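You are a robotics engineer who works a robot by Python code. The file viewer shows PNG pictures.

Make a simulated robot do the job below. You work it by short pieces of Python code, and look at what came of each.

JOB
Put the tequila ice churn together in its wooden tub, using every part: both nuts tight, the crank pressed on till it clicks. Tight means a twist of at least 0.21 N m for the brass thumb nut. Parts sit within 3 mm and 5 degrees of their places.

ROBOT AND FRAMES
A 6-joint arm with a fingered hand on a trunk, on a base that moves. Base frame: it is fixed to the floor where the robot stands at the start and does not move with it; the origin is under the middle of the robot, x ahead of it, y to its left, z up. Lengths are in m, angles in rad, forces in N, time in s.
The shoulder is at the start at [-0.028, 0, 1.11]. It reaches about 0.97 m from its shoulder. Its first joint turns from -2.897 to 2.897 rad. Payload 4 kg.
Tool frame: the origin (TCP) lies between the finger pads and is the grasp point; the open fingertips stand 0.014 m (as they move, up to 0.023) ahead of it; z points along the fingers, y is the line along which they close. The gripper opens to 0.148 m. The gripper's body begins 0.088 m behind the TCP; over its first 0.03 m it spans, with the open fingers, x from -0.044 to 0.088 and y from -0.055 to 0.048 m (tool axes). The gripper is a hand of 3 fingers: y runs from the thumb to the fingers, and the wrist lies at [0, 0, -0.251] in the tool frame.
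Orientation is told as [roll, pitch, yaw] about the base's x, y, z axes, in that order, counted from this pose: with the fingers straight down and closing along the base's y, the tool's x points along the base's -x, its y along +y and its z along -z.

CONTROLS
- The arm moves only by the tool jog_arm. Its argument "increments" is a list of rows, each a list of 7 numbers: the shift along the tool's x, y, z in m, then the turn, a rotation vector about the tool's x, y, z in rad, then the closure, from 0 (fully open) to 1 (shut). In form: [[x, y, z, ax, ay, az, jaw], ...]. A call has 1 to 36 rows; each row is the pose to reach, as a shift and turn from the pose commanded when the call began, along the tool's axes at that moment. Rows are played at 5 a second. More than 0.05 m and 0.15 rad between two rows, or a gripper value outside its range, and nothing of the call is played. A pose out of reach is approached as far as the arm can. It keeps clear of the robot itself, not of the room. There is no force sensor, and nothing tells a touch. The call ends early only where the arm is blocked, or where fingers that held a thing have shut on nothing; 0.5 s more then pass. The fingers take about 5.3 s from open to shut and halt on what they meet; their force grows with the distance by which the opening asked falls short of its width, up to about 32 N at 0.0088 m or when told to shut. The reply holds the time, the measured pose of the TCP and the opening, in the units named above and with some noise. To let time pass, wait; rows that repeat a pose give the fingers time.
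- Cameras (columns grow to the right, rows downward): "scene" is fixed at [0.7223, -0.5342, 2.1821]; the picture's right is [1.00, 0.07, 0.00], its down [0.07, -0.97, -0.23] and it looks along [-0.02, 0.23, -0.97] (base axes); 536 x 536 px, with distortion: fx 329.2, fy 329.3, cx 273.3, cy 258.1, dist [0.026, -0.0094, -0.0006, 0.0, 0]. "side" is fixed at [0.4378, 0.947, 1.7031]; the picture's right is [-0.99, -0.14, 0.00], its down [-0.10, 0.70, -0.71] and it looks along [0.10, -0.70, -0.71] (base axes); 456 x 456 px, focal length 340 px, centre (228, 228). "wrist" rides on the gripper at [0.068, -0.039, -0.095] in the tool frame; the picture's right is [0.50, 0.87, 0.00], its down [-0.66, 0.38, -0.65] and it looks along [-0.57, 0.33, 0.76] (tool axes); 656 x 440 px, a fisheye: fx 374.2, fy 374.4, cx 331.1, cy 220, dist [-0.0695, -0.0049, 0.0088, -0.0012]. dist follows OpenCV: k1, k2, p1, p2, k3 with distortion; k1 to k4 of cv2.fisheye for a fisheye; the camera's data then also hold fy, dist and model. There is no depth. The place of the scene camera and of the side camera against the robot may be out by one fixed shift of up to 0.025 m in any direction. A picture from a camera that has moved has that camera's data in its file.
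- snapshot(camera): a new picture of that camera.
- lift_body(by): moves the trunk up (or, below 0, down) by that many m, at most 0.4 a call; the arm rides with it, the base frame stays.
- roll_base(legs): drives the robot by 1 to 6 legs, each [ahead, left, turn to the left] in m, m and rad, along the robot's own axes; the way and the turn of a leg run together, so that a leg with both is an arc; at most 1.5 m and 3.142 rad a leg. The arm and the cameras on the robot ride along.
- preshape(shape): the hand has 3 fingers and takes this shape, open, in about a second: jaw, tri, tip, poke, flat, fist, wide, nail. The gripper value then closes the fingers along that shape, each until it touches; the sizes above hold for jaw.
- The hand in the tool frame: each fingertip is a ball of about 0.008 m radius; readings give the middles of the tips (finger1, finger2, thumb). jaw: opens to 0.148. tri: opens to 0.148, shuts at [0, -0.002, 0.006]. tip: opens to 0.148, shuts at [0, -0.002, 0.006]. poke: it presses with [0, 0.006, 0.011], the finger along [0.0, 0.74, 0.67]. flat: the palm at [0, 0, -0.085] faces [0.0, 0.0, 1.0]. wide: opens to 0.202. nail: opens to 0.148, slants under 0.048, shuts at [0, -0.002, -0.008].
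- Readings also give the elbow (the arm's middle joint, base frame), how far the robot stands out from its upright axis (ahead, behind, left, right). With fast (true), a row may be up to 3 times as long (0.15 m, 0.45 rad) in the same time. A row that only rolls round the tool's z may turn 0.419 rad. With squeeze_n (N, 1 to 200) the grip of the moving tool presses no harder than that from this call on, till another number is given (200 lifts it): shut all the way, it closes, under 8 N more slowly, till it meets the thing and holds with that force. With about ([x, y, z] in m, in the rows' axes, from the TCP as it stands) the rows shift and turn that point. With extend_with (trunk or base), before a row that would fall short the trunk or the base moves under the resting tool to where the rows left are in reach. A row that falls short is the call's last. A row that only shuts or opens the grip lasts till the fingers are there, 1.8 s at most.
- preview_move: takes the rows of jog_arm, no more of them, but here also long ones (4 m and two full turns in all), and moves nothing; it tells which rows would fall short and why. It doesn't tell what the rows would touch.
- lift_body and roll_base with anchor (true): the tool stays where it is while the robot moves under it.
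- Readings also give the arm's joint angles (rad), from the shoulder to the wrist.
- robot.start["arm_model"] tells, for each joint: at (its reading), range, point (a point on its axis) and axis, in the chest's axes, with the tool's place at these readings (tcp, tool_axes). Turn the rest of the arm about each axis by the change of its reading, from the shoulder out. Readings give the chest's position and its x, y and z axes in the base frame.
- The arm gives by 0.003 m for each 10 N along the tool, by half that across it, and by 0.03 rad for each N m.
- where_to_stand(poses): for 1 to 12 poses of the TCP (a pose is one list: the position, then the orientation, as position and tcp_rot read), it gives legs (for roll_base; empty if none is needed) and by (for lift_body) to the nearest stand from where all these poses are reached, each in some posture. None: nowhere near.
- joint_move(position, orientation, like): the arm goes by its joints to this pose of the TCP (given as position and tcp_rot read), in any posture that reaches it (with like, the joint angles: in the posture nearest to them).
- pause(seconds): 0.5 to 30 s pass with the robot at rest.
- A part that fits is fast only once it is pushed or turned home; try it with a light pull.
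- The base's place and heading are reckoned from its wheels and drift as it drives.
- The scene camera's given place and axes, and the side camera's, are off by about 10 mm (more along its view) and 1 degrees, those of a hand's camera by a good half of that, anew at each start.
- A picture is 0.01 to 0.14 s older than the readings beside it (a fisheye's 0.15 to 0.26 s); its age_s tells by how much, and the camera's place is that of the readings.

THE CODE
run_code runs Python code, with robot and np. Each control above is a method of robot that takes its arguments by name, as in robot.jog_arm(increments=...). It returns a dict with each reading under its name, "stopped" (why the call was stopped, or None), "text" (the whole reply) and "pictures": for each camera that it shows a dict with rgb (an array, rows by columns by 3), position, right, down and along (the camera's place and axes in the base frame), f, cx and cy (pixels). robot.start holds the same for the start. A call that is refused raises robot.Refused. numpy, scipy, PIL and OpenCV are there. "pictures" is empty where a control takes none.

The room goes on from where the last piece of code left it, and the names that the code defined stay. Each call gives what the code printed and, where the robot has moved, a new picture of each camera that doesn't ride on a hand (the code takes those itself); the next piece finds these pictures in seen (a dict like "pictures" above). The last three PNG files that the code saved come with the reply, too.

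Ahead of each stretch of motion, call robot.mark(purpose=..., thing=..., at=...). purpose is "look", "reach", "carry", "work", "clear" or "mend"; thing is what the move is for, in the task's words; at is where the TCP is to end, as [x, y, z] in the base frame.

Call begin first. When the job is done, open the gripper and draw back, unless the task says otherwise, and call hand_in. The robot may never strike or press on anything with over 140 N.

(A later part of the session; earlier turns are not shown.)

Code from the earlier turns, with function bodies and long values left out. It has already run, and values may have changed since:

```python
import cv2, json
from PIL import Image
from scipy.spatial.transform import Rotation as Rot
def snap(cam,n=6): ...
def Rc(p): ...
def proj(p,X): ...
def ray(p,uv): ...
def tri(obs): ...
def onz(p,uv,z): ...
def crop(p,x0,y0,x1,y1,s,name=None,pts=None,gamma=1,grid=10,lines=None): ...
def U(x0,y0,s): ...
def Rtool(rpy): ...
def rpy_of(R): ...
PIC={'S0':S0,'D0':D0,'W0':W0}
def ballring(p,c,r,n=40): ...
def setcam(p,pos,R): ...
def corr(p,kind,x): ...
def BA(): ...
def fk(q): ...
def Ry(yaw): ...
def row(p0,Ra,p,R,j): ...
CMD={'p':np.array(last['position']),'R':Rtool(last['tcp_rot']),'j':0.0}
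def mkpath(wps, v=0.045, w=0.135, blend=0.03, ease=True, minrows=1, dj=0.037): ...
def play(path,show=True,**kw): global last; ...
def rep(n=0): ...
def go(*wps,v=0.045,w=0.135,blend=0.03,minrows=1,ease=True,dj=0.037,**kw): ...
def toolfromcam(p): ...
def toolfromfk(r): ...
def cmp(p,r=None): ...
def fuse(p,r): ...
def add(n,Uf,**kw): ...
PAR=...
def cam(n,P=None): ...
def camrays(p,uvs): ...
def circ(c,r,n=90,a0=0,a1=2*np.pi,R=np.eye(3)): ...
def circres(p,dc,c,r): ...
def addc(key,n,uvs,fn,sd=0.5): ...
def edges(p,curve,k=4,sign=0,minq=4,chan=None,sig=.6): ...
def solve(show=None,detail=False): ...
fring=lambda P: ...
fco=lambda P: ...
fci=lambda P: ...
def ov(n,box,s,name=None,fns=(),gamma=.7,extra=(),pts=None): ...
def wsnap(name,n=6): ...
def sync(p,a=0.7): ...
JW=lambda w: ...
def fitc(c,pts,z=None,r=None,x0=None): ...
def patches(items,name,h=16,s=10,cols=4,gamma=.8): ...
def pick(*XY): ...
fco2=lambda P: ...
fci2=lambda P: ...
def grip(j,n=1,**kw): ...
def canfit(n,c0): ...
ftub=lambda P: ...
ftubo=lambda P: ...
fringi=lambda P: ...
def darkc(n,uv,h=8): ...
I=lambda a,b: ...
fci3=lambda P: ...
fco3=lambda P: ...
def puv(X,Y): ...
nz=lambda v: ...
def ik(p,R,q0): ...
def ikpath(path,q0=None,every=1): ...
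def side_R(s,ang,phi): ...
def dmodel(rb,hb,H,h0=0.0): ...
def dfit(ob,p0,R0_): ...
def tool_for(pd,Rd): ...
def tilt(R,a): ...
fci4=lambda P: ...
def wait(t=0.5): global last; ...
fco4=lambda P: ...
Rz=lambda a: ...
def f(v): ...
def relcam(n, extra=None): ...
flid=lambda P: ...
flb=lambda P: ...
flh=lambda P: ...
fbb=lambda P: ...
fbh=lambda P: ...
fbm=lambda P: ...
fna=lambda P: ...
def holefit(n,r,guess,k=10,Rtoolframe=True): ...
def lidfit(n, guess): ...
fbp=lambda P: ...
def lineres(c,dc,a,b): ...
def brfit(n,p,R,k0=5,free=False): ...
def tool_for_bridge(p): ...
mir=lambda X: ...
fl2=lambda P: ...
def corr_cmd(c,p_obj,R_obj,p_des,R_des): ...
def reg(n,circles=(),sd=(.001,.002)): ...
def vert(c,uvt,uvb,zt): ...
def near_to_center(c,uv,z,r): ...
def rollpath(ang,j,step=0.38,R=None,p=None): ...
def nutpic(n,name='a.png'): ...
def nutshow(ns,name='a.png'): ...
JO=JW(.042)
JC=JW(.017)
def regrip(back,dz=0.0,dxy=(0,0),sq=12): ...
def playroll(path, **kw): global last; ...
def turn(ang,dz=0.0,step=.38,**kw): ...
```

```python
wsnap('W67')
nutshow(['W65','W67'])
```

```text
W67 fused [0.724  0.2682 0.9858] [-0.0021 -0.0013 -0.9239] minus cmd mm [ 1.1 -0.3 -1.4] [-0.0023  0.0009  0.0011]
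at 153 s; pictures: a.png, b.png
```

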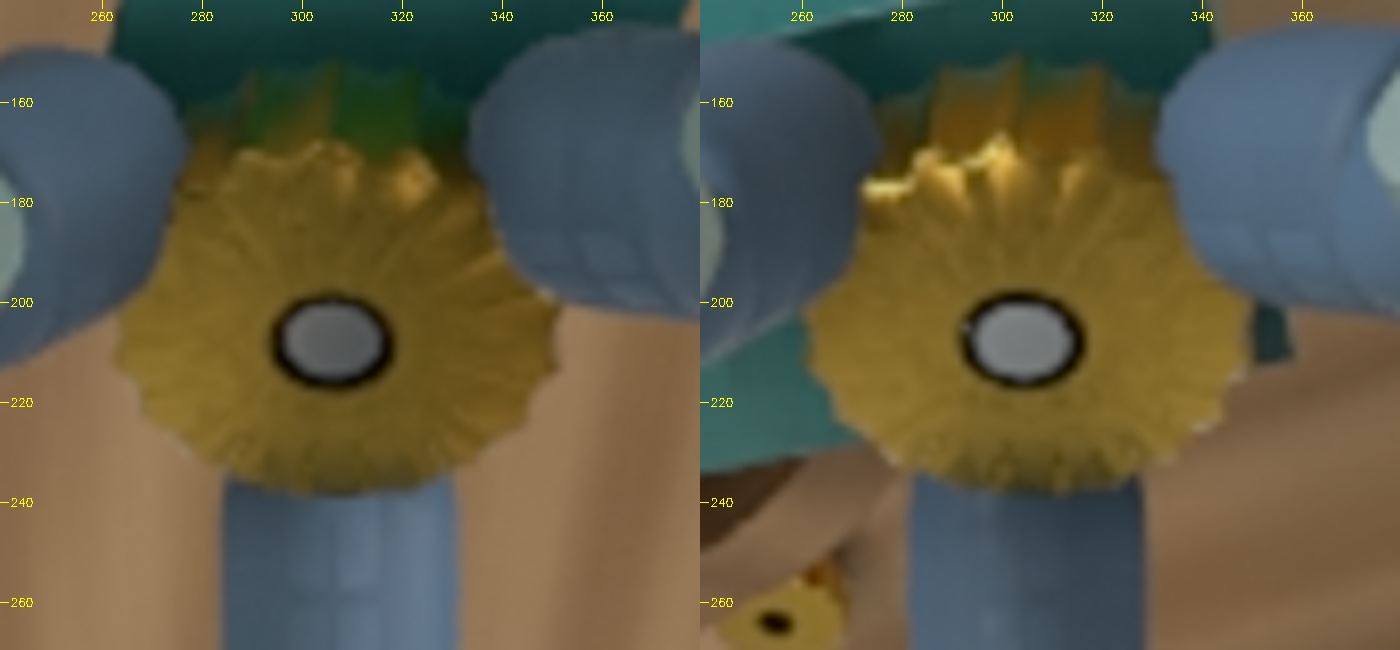

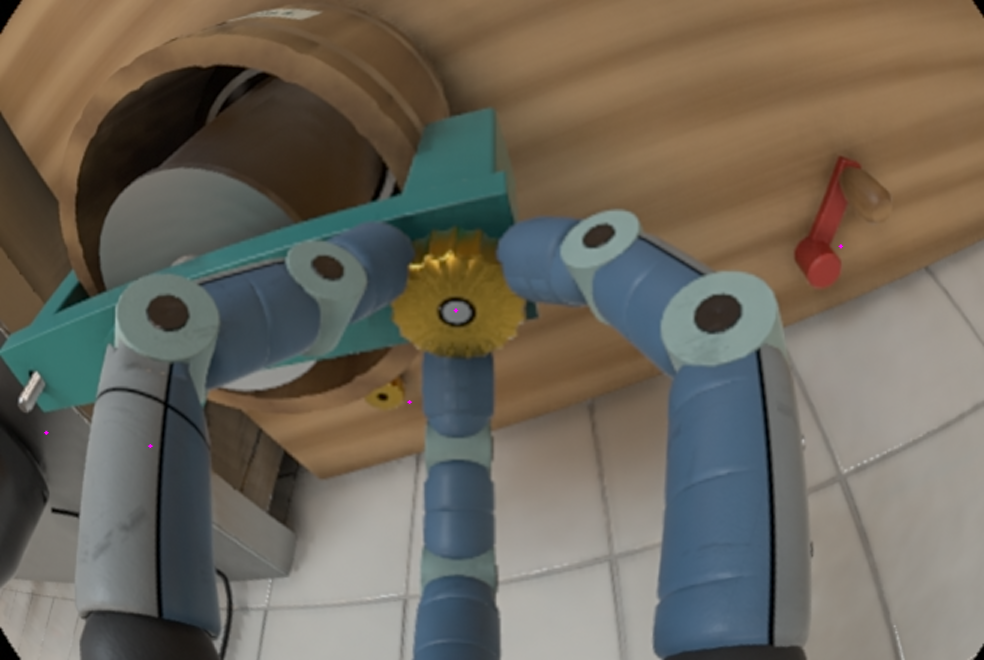

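```python
def turn2(ang,step=.2,hold=1,**kw):
    path=rollpath(ang,CMD['j'],step);path+=[path[-1]]*hold;return playroll(path,**kw)
turn2(0.7)
wsnap('W68')
nutshow(['W67','W68'])
```

```text
rows 6 t 154.8 stopped None | cmd [0.7228 0.2685 0.9872] [ 0.     0.    -1.625] 0.885
  read [0.7237, 0.2674, 0.9869] [-0.005, 0.004, -1.623] w 0.0278 d mm [ 0.9 -1.1 -0.3] drot [0.0043 0.0048 0.002 ]
  tips [[0.0177, 0.0085, 0.0046], [-0.0169, 0.0096, 0.003], [-0.0006, -0.0203, 0.0049]] q [-0.094, 0.326, 0.0, 1.785, -0.014, 0.887, 0.159] trunk [-0.261, 0.056]
W68 fused [0.7238 0.2671 0.9862] [-0.0042  0.0035 -1.6228] minus cmd mm [ 1.  -1.3 -1. ] [0.0037 0.004  0.0022]
at 155 s; pictures: scene, side, a.png, b.png
```

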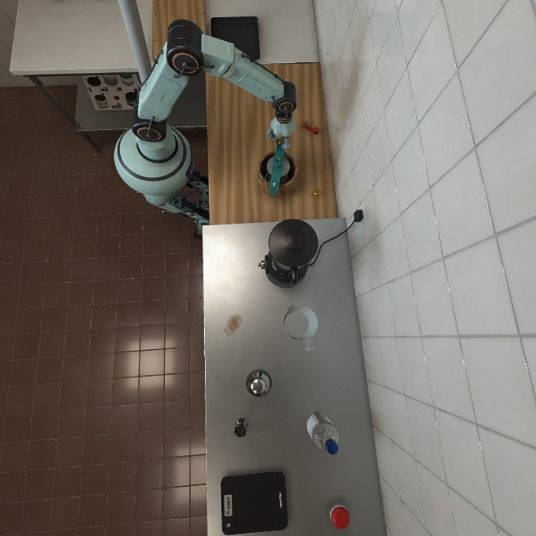

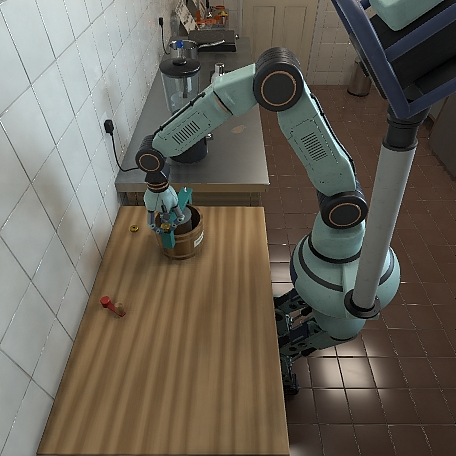

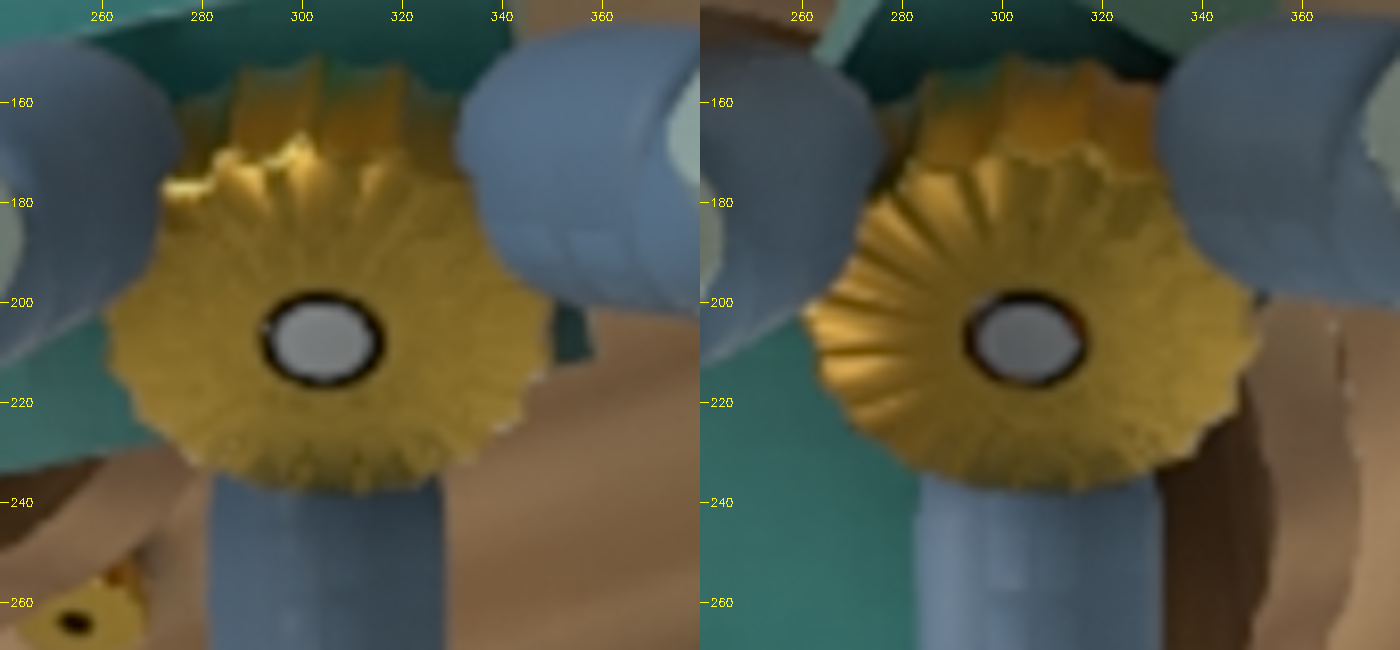

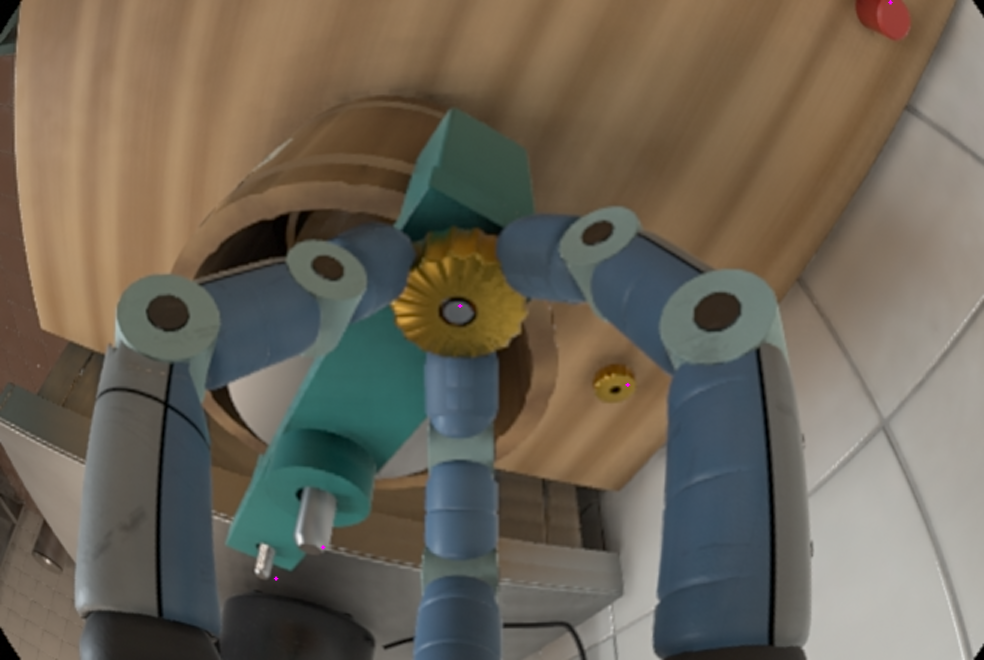

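```python
turn2(0.35,step=.12,hold=2,squeeze_n=22)
wsnap('W69')
nutshow(['W68','W69'])
```

```text
rows 6 t 156.0 stopped None | cmd [0.7228 0.2685 0.9872] [ 0.     0.    -1.975] 0.885
  read [0.7215, 0.2665, 0.9846] [-0.007, 0.001, -1.971] w 0.0275 d mm [-1.3 -2.  -2.6] drot [0.0037 0.006  0.004 ]
  tips [[0.0189, 0.0075, 0.0049], [-0.0149, 0.0101, 0.0039], [-0.0001, -0.0194, 0.0055]] q [-0.093, 0.326, 0.0, 1.787, -0.012, 0.888, 0.506] trunk [-0.261, 0.056]
W69 fused [0.7222 0.2662 0.9849] [-0.0072  0.0017 -1.9717] minus cmd mm [-0.6 -2.3 -2.3] [0.0043 0.006  0.0033]
at 156 s; pictures: scene, side, a.png, b.png
```

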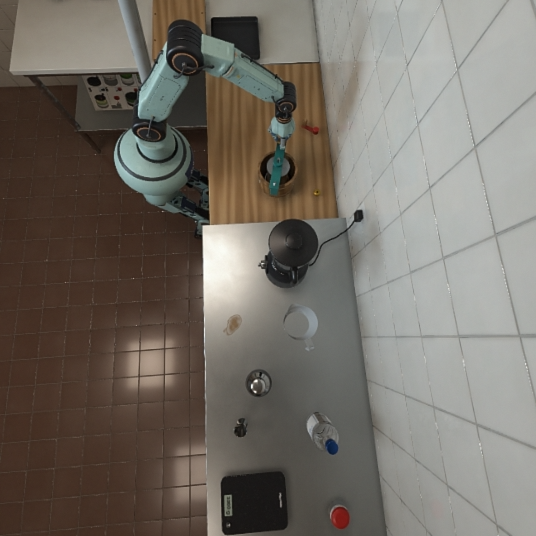

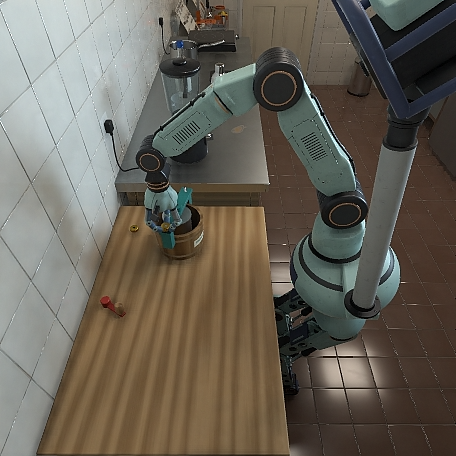

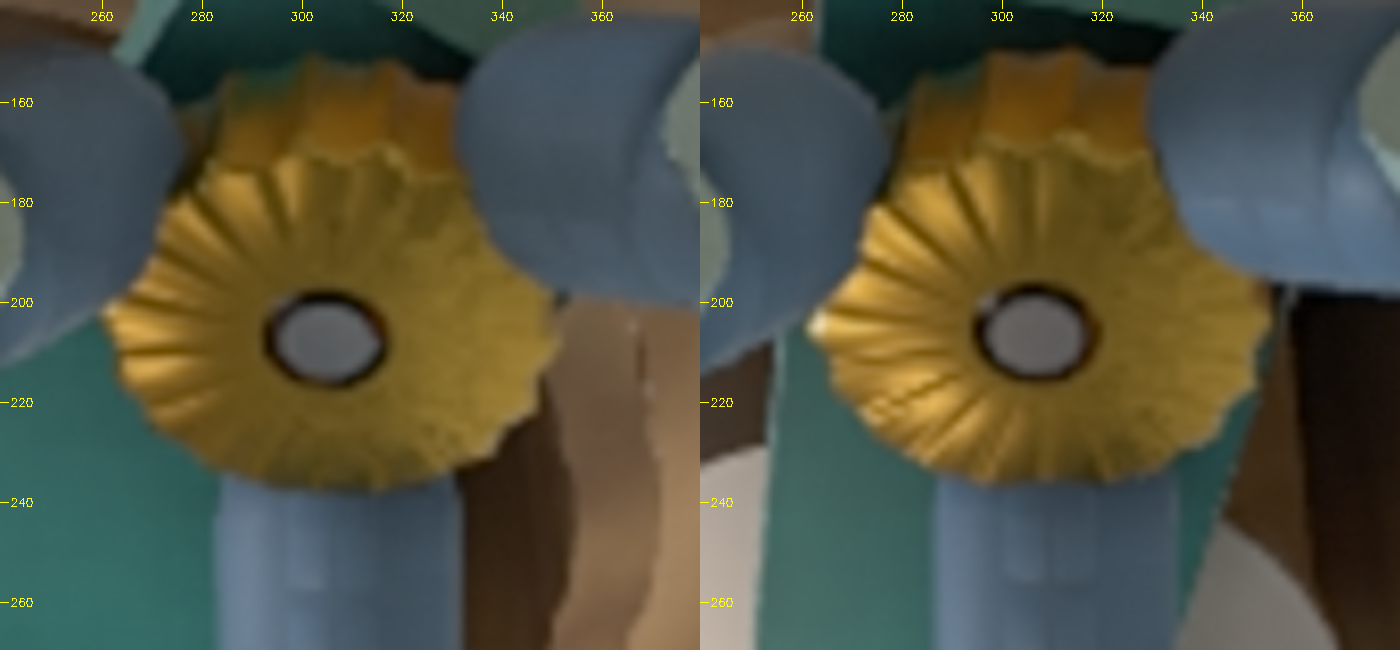

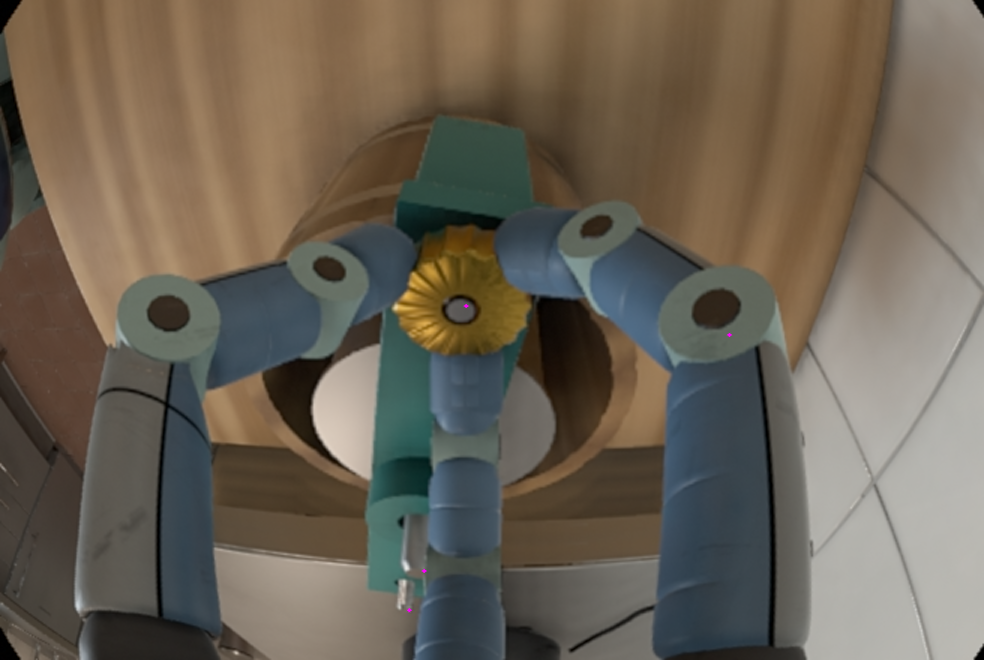

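```python
turn2(0.35,step=.12,hold=2,squeeze_n=24)
wsnap('W70')
nutshow(['W69','W70'])
```

```text
rows 6 t 157.7 stopped None | cmd [0.7228 0.2685 0.9872] [ 0.     0.    -2.325] 0.885
  read [0.722, 0.267, 0.985] [-0.005, 0.003, -2.317] w 0.0272 d mm [-0.8 -1.5 -2.2] drot [0.0056 0.0016 0.008 ]
  tips [[0.0198, 0.0064, 0.0041], [-0.0138, 0.0096, 0.0043], [0.0004, -0.018, 0.0038]] q [-0.093, 0.325, 0.0, 1.792, -0.012, 0.883, 0.848] trunk [-0.261, 0.056]
W70 fused [0.7218 0.2666 0.9844] [-0.0055  0.0017 -2.3154] minus cmd mm [-1.  -1.9 -2.8] [0.005  0.0029 0.0096]
at 158 s; pictures: scene, side, a.png, b.png
```

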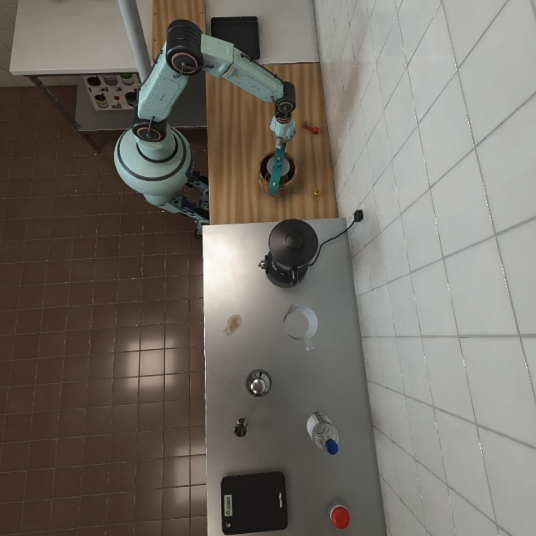

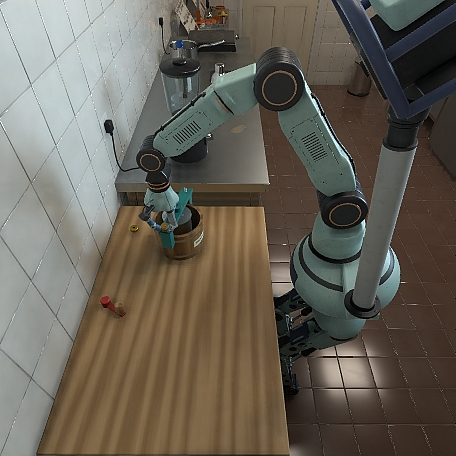

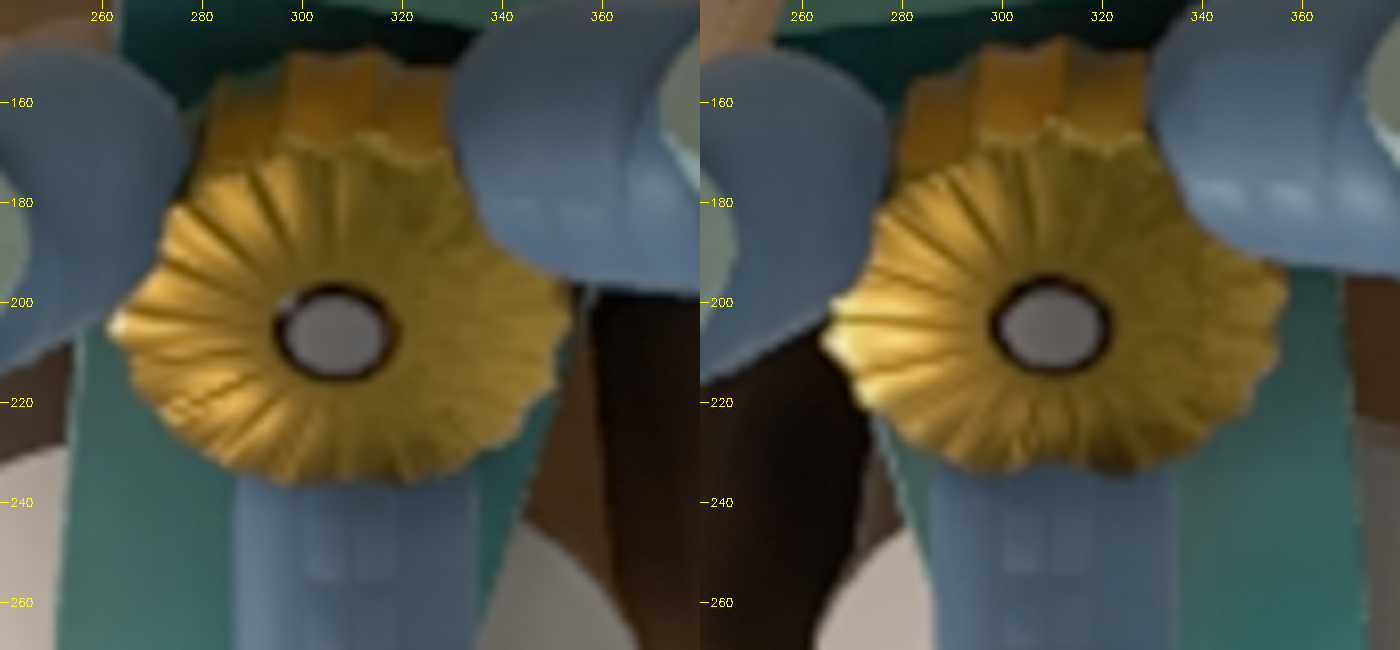

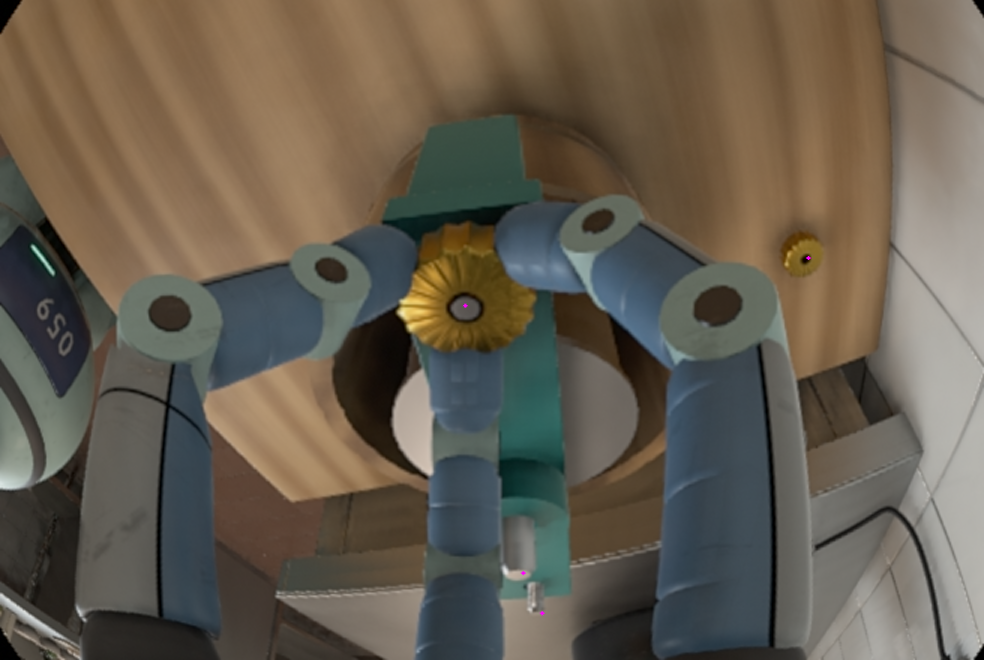

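```python
turn2(0.3,step=.12,hold=2,squeeze_n=24)
wsnap('W71')
nutshow(['W70','W71'])
```

```text
rows 6 t 159.4 stopped None | cmd [0.7228 0.2685 0.9872] [ 0.     0.    -2.625] 0.885
  read [0.7247, 0.2706, 0.986] [0.0, -0.003, -2.612] w 0.0265 d mm [ 1.9  2.1 -1.2] drot [-0.0015  0.0026  0.013 ]
  tips [[0.0184, 0.005, 0.0055], [-0.0162, 0.0105, 0.0048], [0.0, -0.0177, 0.0042]] q [-0.099, 0.328, 0.0, 1.784, -0.016, 0.887, 1.154] trunk [-0.261, 0.056]
W71 fused [0.7242 0.2698 0.9853] [-0.0023 -0.0022 -2.6115] minus cmd mm [ 1.4  1.4 -1.9] [0.0009 0.0031 0.0135]
at 159 s; pictures: scene, side, a.png, b.png
```

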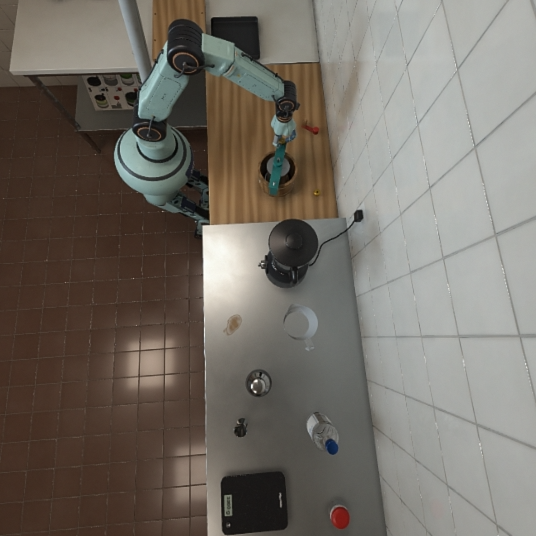

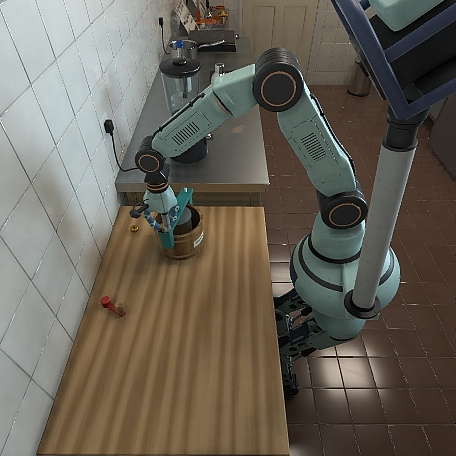

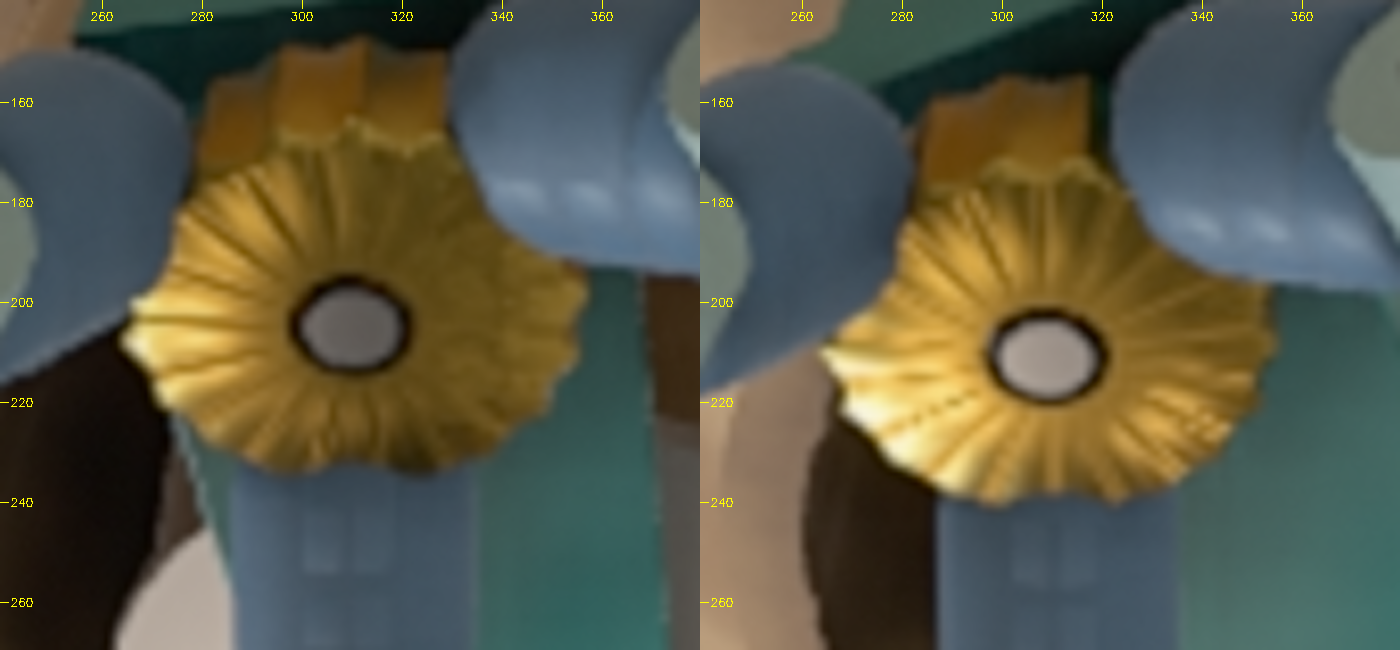

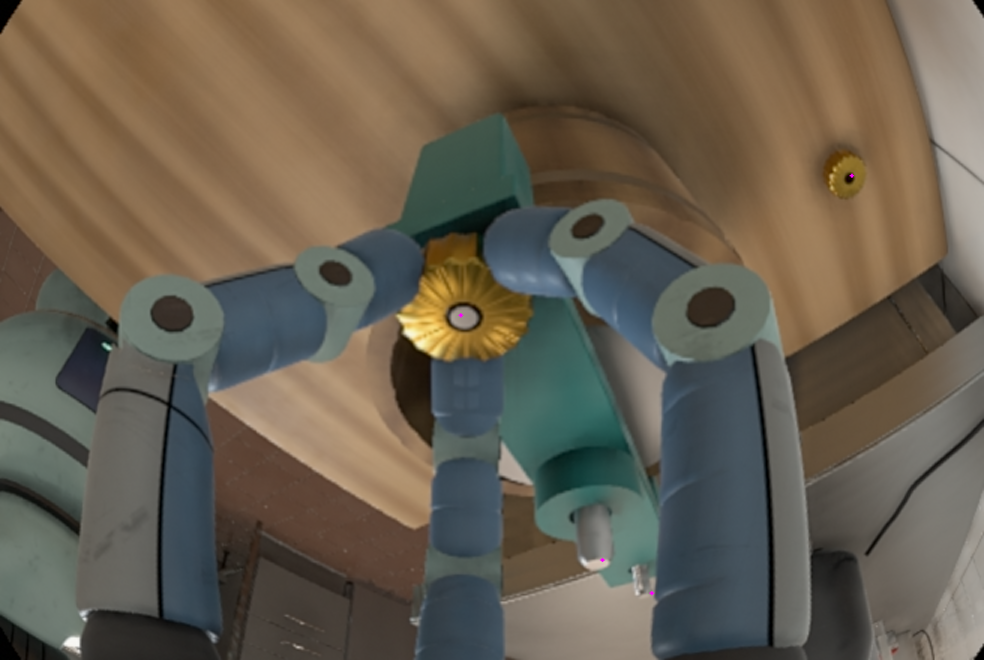

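```python
robot.mark(purpose='clear',thing='brass thumb nut',at=[0.724,0.268,0.986])
grip(JO,squeeze_n=10)
wsnap('W72')
robot.mark(purpose='reach',thing='second brass thumb nut',at=[0.9063,0.1347,0.8152])
path=mkpath([([0.7228,0.2685,1.03],-2.2,JW(.048)),([0.85,0.185,1.025],-0.2,None),([0.9048,0.1347,0.95],0.55,None),([0.9048,0.1347,0.843],0.67,None)],w=0.145,blend=0.025)
path.append(path[-1]);print(len(path));ikpath(path,every=4)
play(path)
wsnap('W73');c=cam('W73')
crop(c,0,0,656,440,2,'a.png',grid=40,gamma=.8,pts=proj(c,[PAR['nutB']]))
Image.fromarray(np.hstack([crop(PIC[n],240,140,380,270,5,grid=20,gamma=.75) for n in ['W71','W72']])).save('b.png')
```

```text
rows 1 t 161.2 stopped None | cmd [0.7228 0.2685 0.9872] [ 0.     0.    -2.625] 0.716
  read [0.7229, 0.2685, 0.987] [-0.003, 0.001, -2.622] w 0.0415 d mm [ 0.1  0.  -0.2] drot [0.0031 0.0006 0.003 ]
  tips [[0.0248, 0.0138, 0.0055], [-0.0249, 0.0142, 0.0061], [-0.0004, -0.0287, 0.0066]] q [-0.096, 0.326, 0.0, 1.787, -0.014, 0.885, 1.159] trunk [-0.261, 0.056]
W72 fused [0.7233 0.2684 0.9859] [-0.0038  0.0008 -2.621 ] minus cmd mm [ 0.4 -0.1 -1.3] [0.0037 0.0011 0.004 ]
27
0 [0.723 0.268 0.994] [-0.1   0.31  0.    1.78 -0.02  0.9   1.1 ] 0.0 wrist [0.723 0.268 1.245] 
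4 [0.737 0.259 1.029] [-0.08  0.3   0.    1.69 -0.01  1.01  0.5 ] 0.0 wrist [0.737 0.259 1.28 ] 
8 [0.772 0.236 1.028] [-0.02  0.38  0.    1.55 -0.    1.06 -0.12] 0.0 wrist [0.772 0.236 1.279] 
12 [0.808 0.212 1.027] [ 0.02  0.48  0.    1.39  0.    1.12 -0.73] 0.0 wrist [0.808 0.212 1.278] 
16 [0.843 0.189 1.023] [ 0.06  0.58  0.    1.22  0.01  1.2  -1.34] 0.0 wrist [0.843 0.189 1.274] 
20 [0.885 0.153 0.977] [ 0.11  0.77  0.    1.01  0.02  1.22 -1.96] 0.0 wrist [0.885 0.153 1.228] 
24 [0.905 0.135 0.858] [ 0.13  0.99  0.    0.92  0.02  1.09 -2.36] 0.0 wrist [0.905 0.135 1.109] 
26 [0.905 0.135 0.843] [ 0.13  1.01  0.    0.92  0.02  1.07 -2.38] 0.0 wrist [0.905 0.135 1.094] 
rows 27 t 166.9 stopped None | cmd [0.9048 0.1347 0.843 ] [0.   0.   0.67] 0.676
  read [0.9046, 0.1365, 0.8395] [0.002, -0.001, 0.673] w 0.0475 d mm [-0.2  1.8 -3.5] drot [0.0022 0.0005 0.003 ]
  tips [[0.0289, 0.0163, 0.006], [-0.0267, 0.0155, 0.0053], [0.0001, -0.0324, 0.0058]] q [0.131, 1.012, 0.0, 0.922, 0.026, 1.063, -2.381] trunk [-0.261, 0.056]
W73 fused [0.9043 0.1366 0.8396] [ 0.0022 -0.0018  0.6736] minus cmd mm [-0.5  1.9 -3.4] [ 0.0028 -0.0001  0.0036]
at 167 s; pictures: scene, side, a.png, b.png
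```

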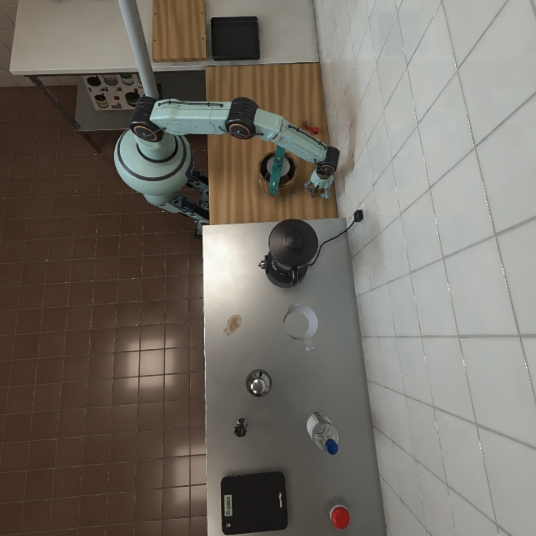

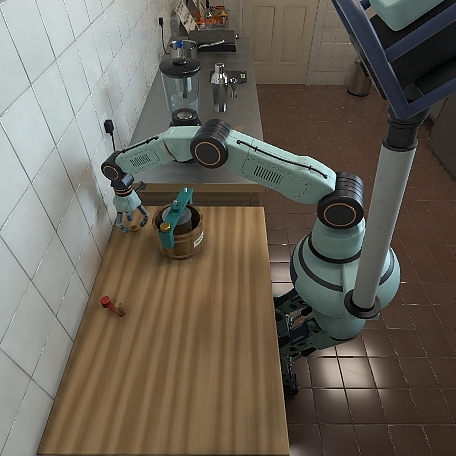

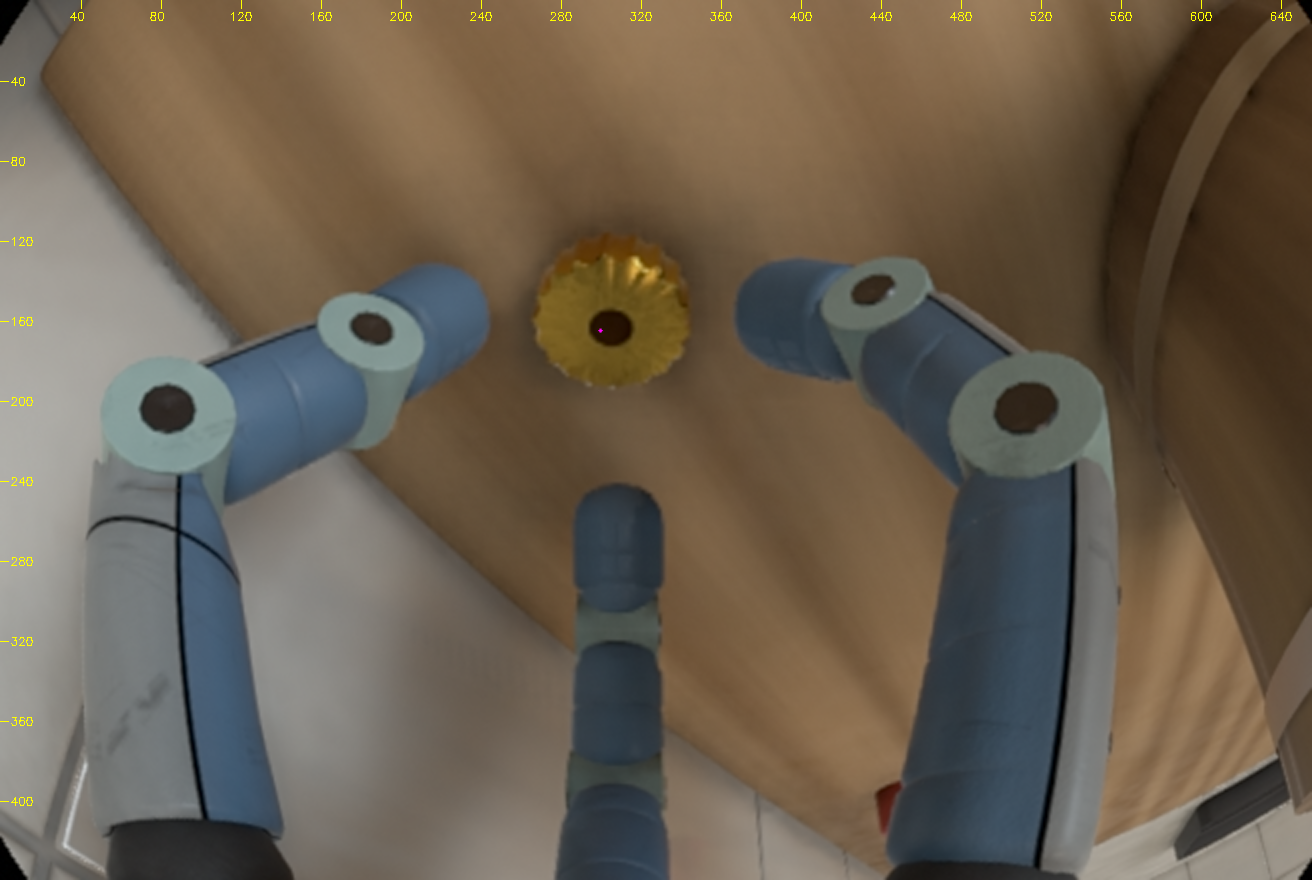

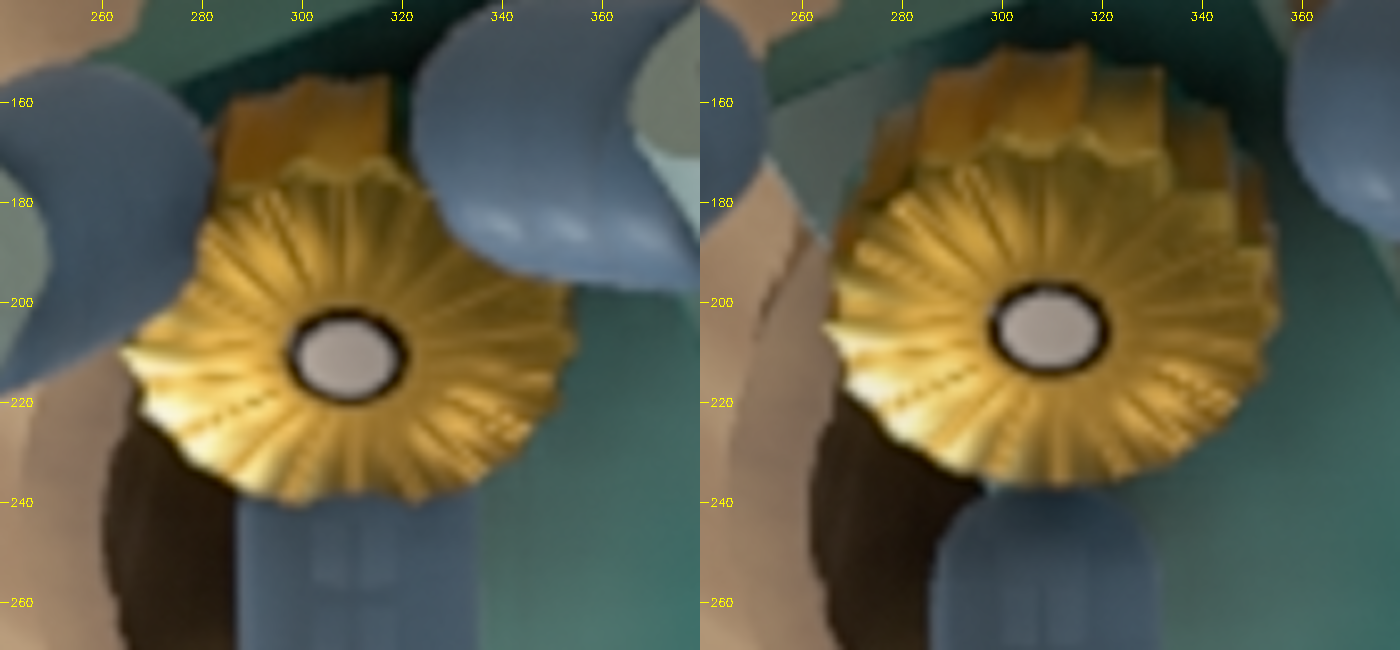

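```python
uv=darkc('W73',(305,163.5),h=16);c=cam('W73');X=onz(c,uv,0.8143);print(uv,X,c['tp'],X-c['tp'])
# true hand give from far background between W71 and W72
a=cv2.cvtColor(np.clip(PIC['W71']['rgb'],0,255).astype(np.uint8),cv2.COLOR_RGB2GRAY);b=cv2.cvtColor(np.clip(PIC['W72']['rgb'],0,255).astype(np.uint8),cv2.COLOR_RGB2GRAY)
m=np.zeros_like(a);m[170:430,550:650]=255;m[200:430,3:65]=255
p0=cv2.goodFeaturesToTrack(a,60,0.02,6,mask=m);p1,st,er=cv2.calcOpticalFlowPyrLK(a,b,p0,None,winSize=(17,17))
c1=cam('W71');d0=np.array([ray(c1,x[0]) for x in p0]);d1=np.array([ray(c1,x[0]) for x in p1])
d0/=np.linalg.norm(d0,axis=1)[:,None];d1/=np.linalg.norm(d1,axis=1)[:,None]
r,e=Rot.align_vectors(d0,d1);print(len(p0),r.as_rotvec(),e)
for n in ['W60','W61','W62','W63','W64','W65','W68','W72']:
    c=cam(n);im=PIC[n]['rgb'];
    print(n,np.round(onz(c,{'W60':(307.5,212.3),'W61':(306.7,209),'W62':(305.5,208.7),'W63':(306.7,210),'W64':(307.7,210.2),'W65':(306.3,207.8),'W68':(305,207.3),'W72':(309.6,205.3)}[n],0.9845),4),np.round(c['tp'],4))
```

```text
[305.1906 163.5012] [0.9042 0.1349 0.8143] [0.9043 0.1366 0.8396] [-0.0001 -0.0016 -0.0253]
22 [-0.005  -0.0014  0.0028] 0.10086636375271675
W60 [0.7209 0.2684 0.9845] [0.7227 0.2688 0.9841]
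W61 [0.7228 0.2698 0.9845] [0.7242 0.2685 0.9862]
W62 [0.7261 0.2677 0.9845] [0.7249 0.2674 0.9858]
W63 [0.7219 0.2661 0.9845] [0.722  0.2676 0.9852]
W64 [0.7215 0.2684 0.9845] [0.7232 0.269  0.9851]
W65 [0.7221 0.2693 0.9845] [0.7232 0.2688 0.986 ]
W68 [0.7246 0.2667 0.9845] [0.7238 0.2671 0.9862]
W72 [0.7253 0.2676 0.9845] [0.7233 0.2684 0.9859]
at 167 s; pictures: none, as the robot has not moved
```

```python
p=CMD['p']+[0.0004,-0.0025,-0.0238]
path=mkpath([(p,None,JW(.042))],v=0.012)
path.append((p,CMD['R'],JC))
play(path,squeeze_n=10)
wsnap('W74');nutshow(['W65','W74'])
```

```text
rows 5 t 169.0 stopped None | cmd [0.9052 0.1322 0.8192] [0.   0.   0.67] 0.885
  read [0.9061, 0.1325, 0.8157] [0.002, -0.003, 0.673] w 0.027 d mm [ 0.9  0.3 -3.5] drot [ 0.0034 -0.0011  0.003 ]
  tips [[0.0169, 0.0096, 0.005], [-0.0168, 0.0104, 0.0055], [-0.0001, -0.0177, 0.005]] q [0.134, 1.058, 0.0, 0.899, 0.026, 1.038, -2.382] trunk [-0.261, 0.056]
W74 fused [0.9066 0.1333 0.8154] [ 0.0014 -0.0034  0.6718] minus cmd mm [ 1.4  1.1 -3.8] [ 0.0032 -0.0018  0.0018]
at 169 s; pictures: scene, side, a.png, b.png
```

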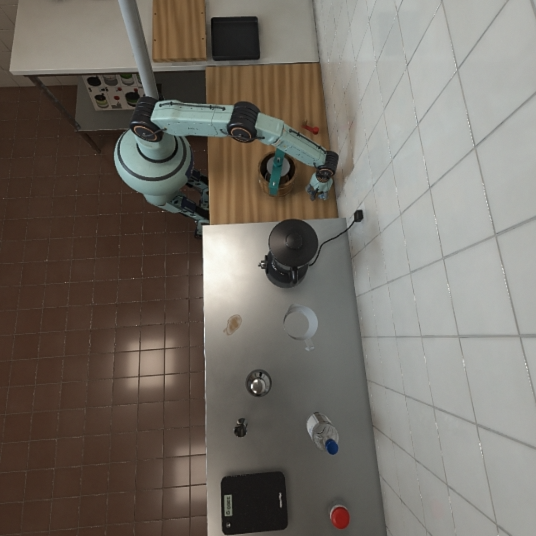

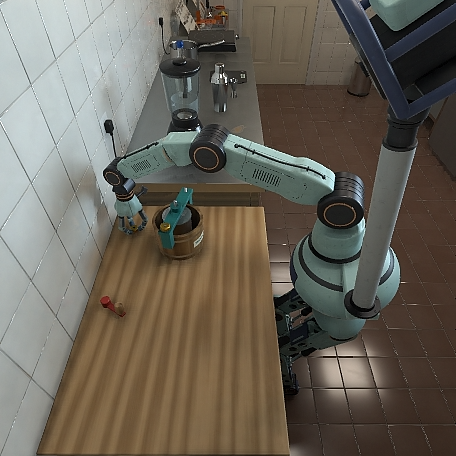

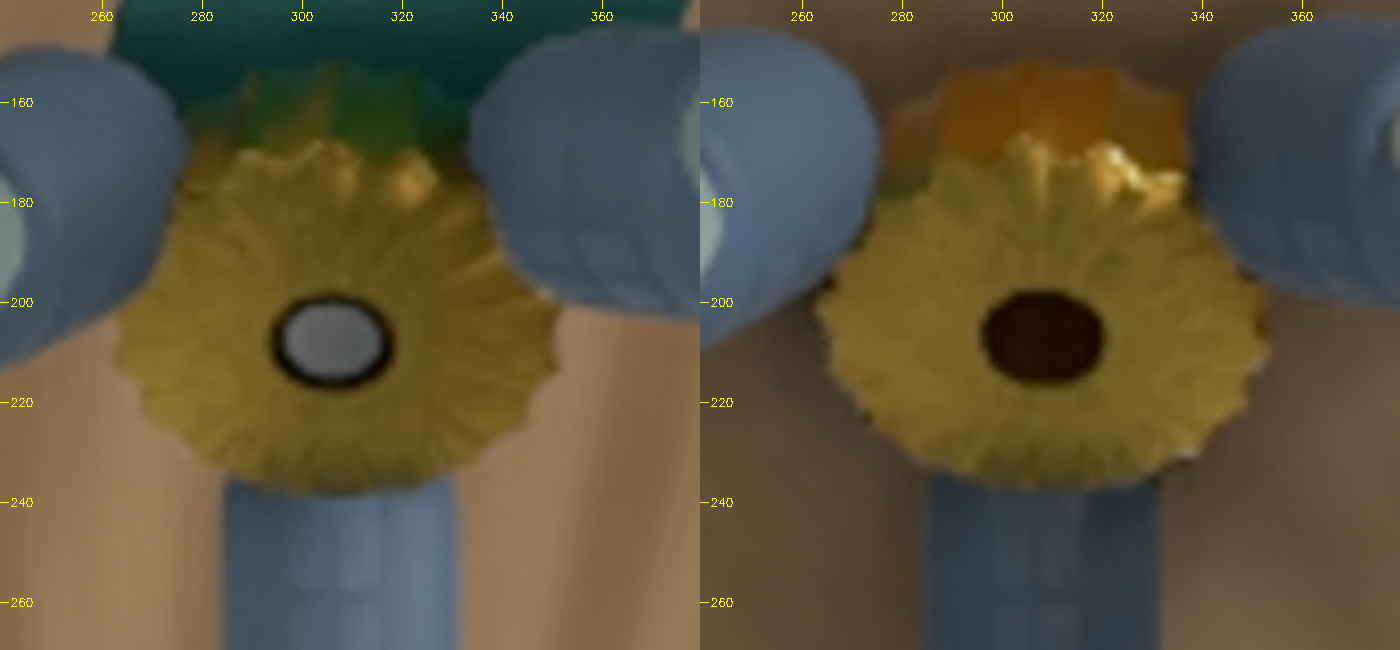

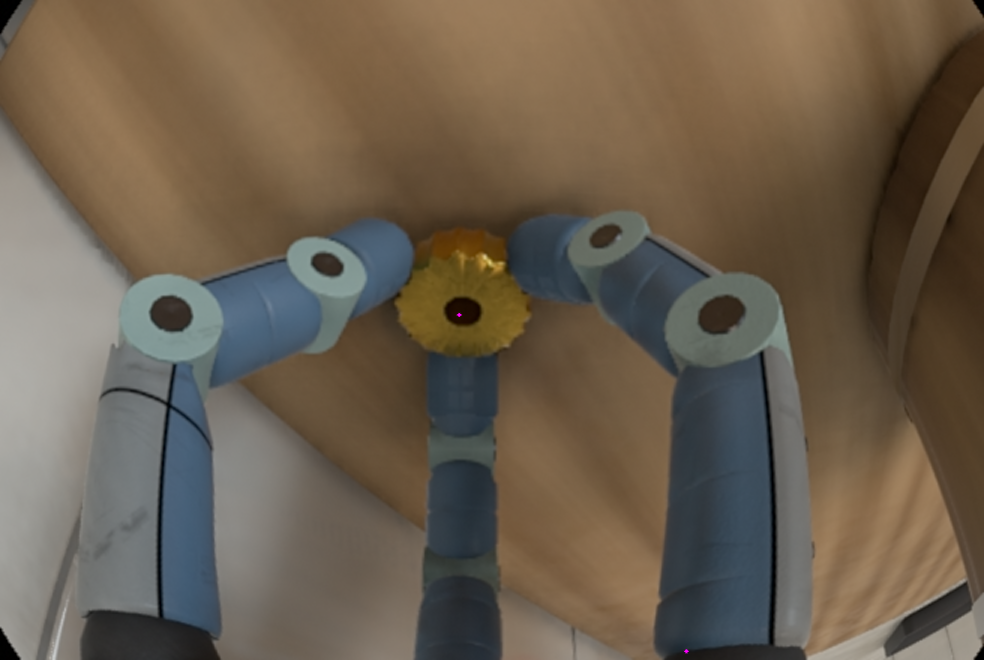

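```python
PIC['S30']=snap('scene');PIC['D30']=snap('side')
S=cam('S30');D=cam('D30')
Image.fromarray(np.hstack([crop(S,235,140,355,300,5,grid=20,gamma=.7,pts=proj(S,[PAR['studM'],PAR['shaft'],PAR['studP']])),crop(D,125,45,245,205,5,grid=20,gamma=.7,pts=proj(D,[PAR['studM'],PAR['shaft'],PAR['studP']]))])).save('a.png')
try: print(tri([(S,(293,241)),(D,(180,61))]))
except Exception as e: print(e)
```

```text
(array([ 0.7849, -0.2452,  1.2759]), [array([-0.6,  0.1]), array([-0.8, -0. ])])
at 169 s; pictures: a.png
```

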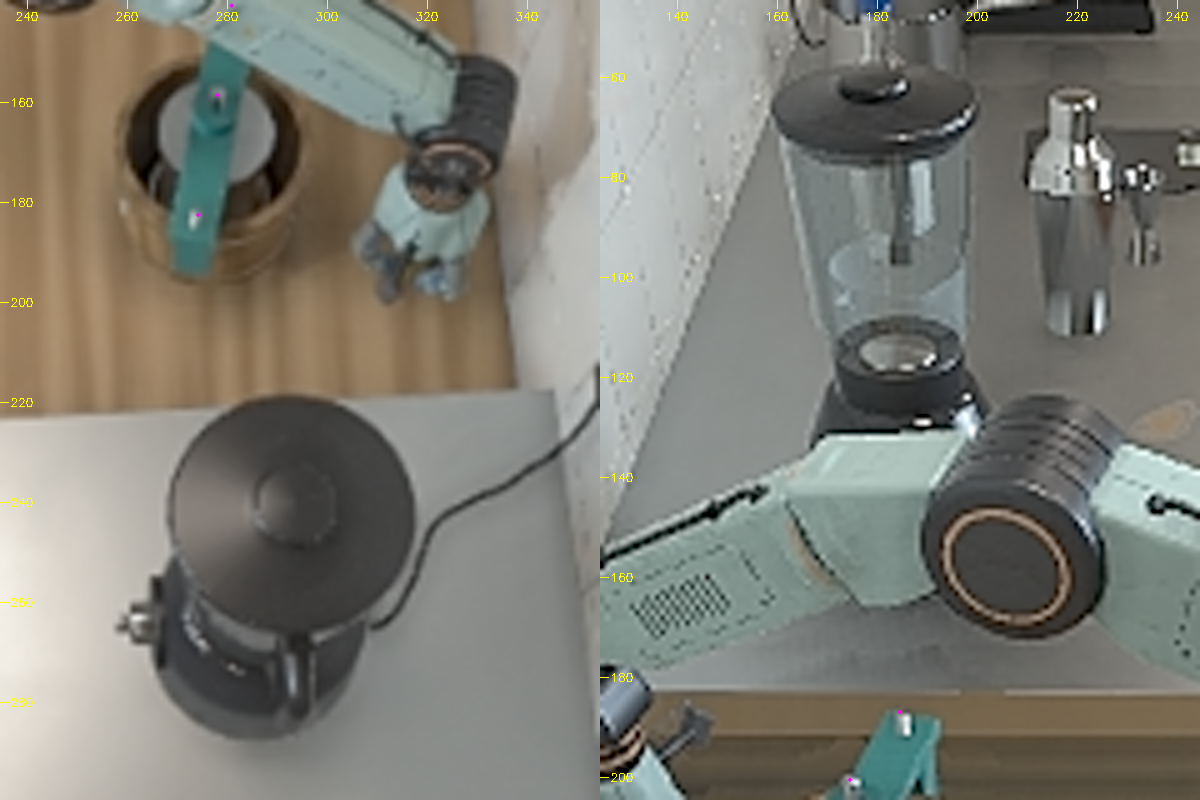

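```python
robot.mark(purpose='carry',thing='second brass thumb nut',at=[0.7115,0.0786,0.986])
path=mkpath([([0.903,0.131,0.96],None,None),([0.80,0.095,1.04],0.85,None),([0.7110,0.0786,1.04],0.96,None),([0.7110,0.0786,1.026],None,None)],blend=0.05,v=0.04)
path.append(path[-1]);ikpath(path,every=2)
play(path)
wsnap('W75');c=cam('W75')
crop(c,0,0,656,440,1.5,'b.png',grid=40,gamma=.8,pts=proj(c,[PAR['studM'],PAR['shaft'],PAR['studP']]))
crop(c,240,90,380,250,6,'a.png',grid=10,gamma=.8,pts=proj(c,[PAR['studM']]))
```

```text
0 [0.905 0.132 0.839] [ 0.14  1.02  0.    0.91  0.02  1.06 -2.38] 0.0 wrist [0.905 0.132 1.09 ] 
2 [0.904 0.131 0.916] [ 0.14  0.91  0.    0.91  0.02  1.18 -2.38] 0.0 wrist [0.904 0.131 1.167] 
4 [0.877 0.122 0.979] [ 0.16  0.75  0.    1.03  0.03  1.21 -2.45] 0.0 wrist [0.877 0.122 1.23 ] 
6 [0.819 0.102 1.023] [ 0.22  0.54  0.    1.29  0.03  1.17 -2.61] 0.0 wrist [0.819 0.102 1.274] 
8 [0.749 0.086 1.04 ] [ 0.28  0.36  0.    1.56  0.05  1.08 -2.77] 0.0 wrist [0.749 0.086 1.291] 
10 [0.711 0.079 1.026] [ 0.31  0.29  0.    1.72  0.05  0.99 -2.86] 0.0 wrist [0.711 0.079 1.277] 
11 [0.711 0.079 1.026] [ 0.31  0.29  0.    1.72  0.05  0.99 -2.86] 0.0 wrist [0.711 0.079 1.277] 
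rows 12 t 171.7 stopped None | cmd [0.711  0.0786 1.026 ] [0.   0.   0.96] 0.885
  read [0.7119, 0.0793, 1.0252] [0.004, 0.001, 0.962] w 0.0269 d mm [ 0.9  0.7 -0.8] drot [0.0015 0.0039 0.002 ]
  tips [[0.0174, 0.0098, 0.0044], [-0.0168, 0.0104, 0.0055], [-0.0001, -0.0177, 0.005]] q [0.309, 0.293, 0.0, 1.721, 0.052, 0.993, -2.862] trunk [-0.261, 0.056]
W75 fused [0.7115 0.0792 1.0247] [0.0028 0.0015 0.9618] minus cmd mm [ 0.5  0.6 -1.3] [0.0003 0.0031 0.0018]
at 172 s; pictures: scene, side, b.png, a.png
```

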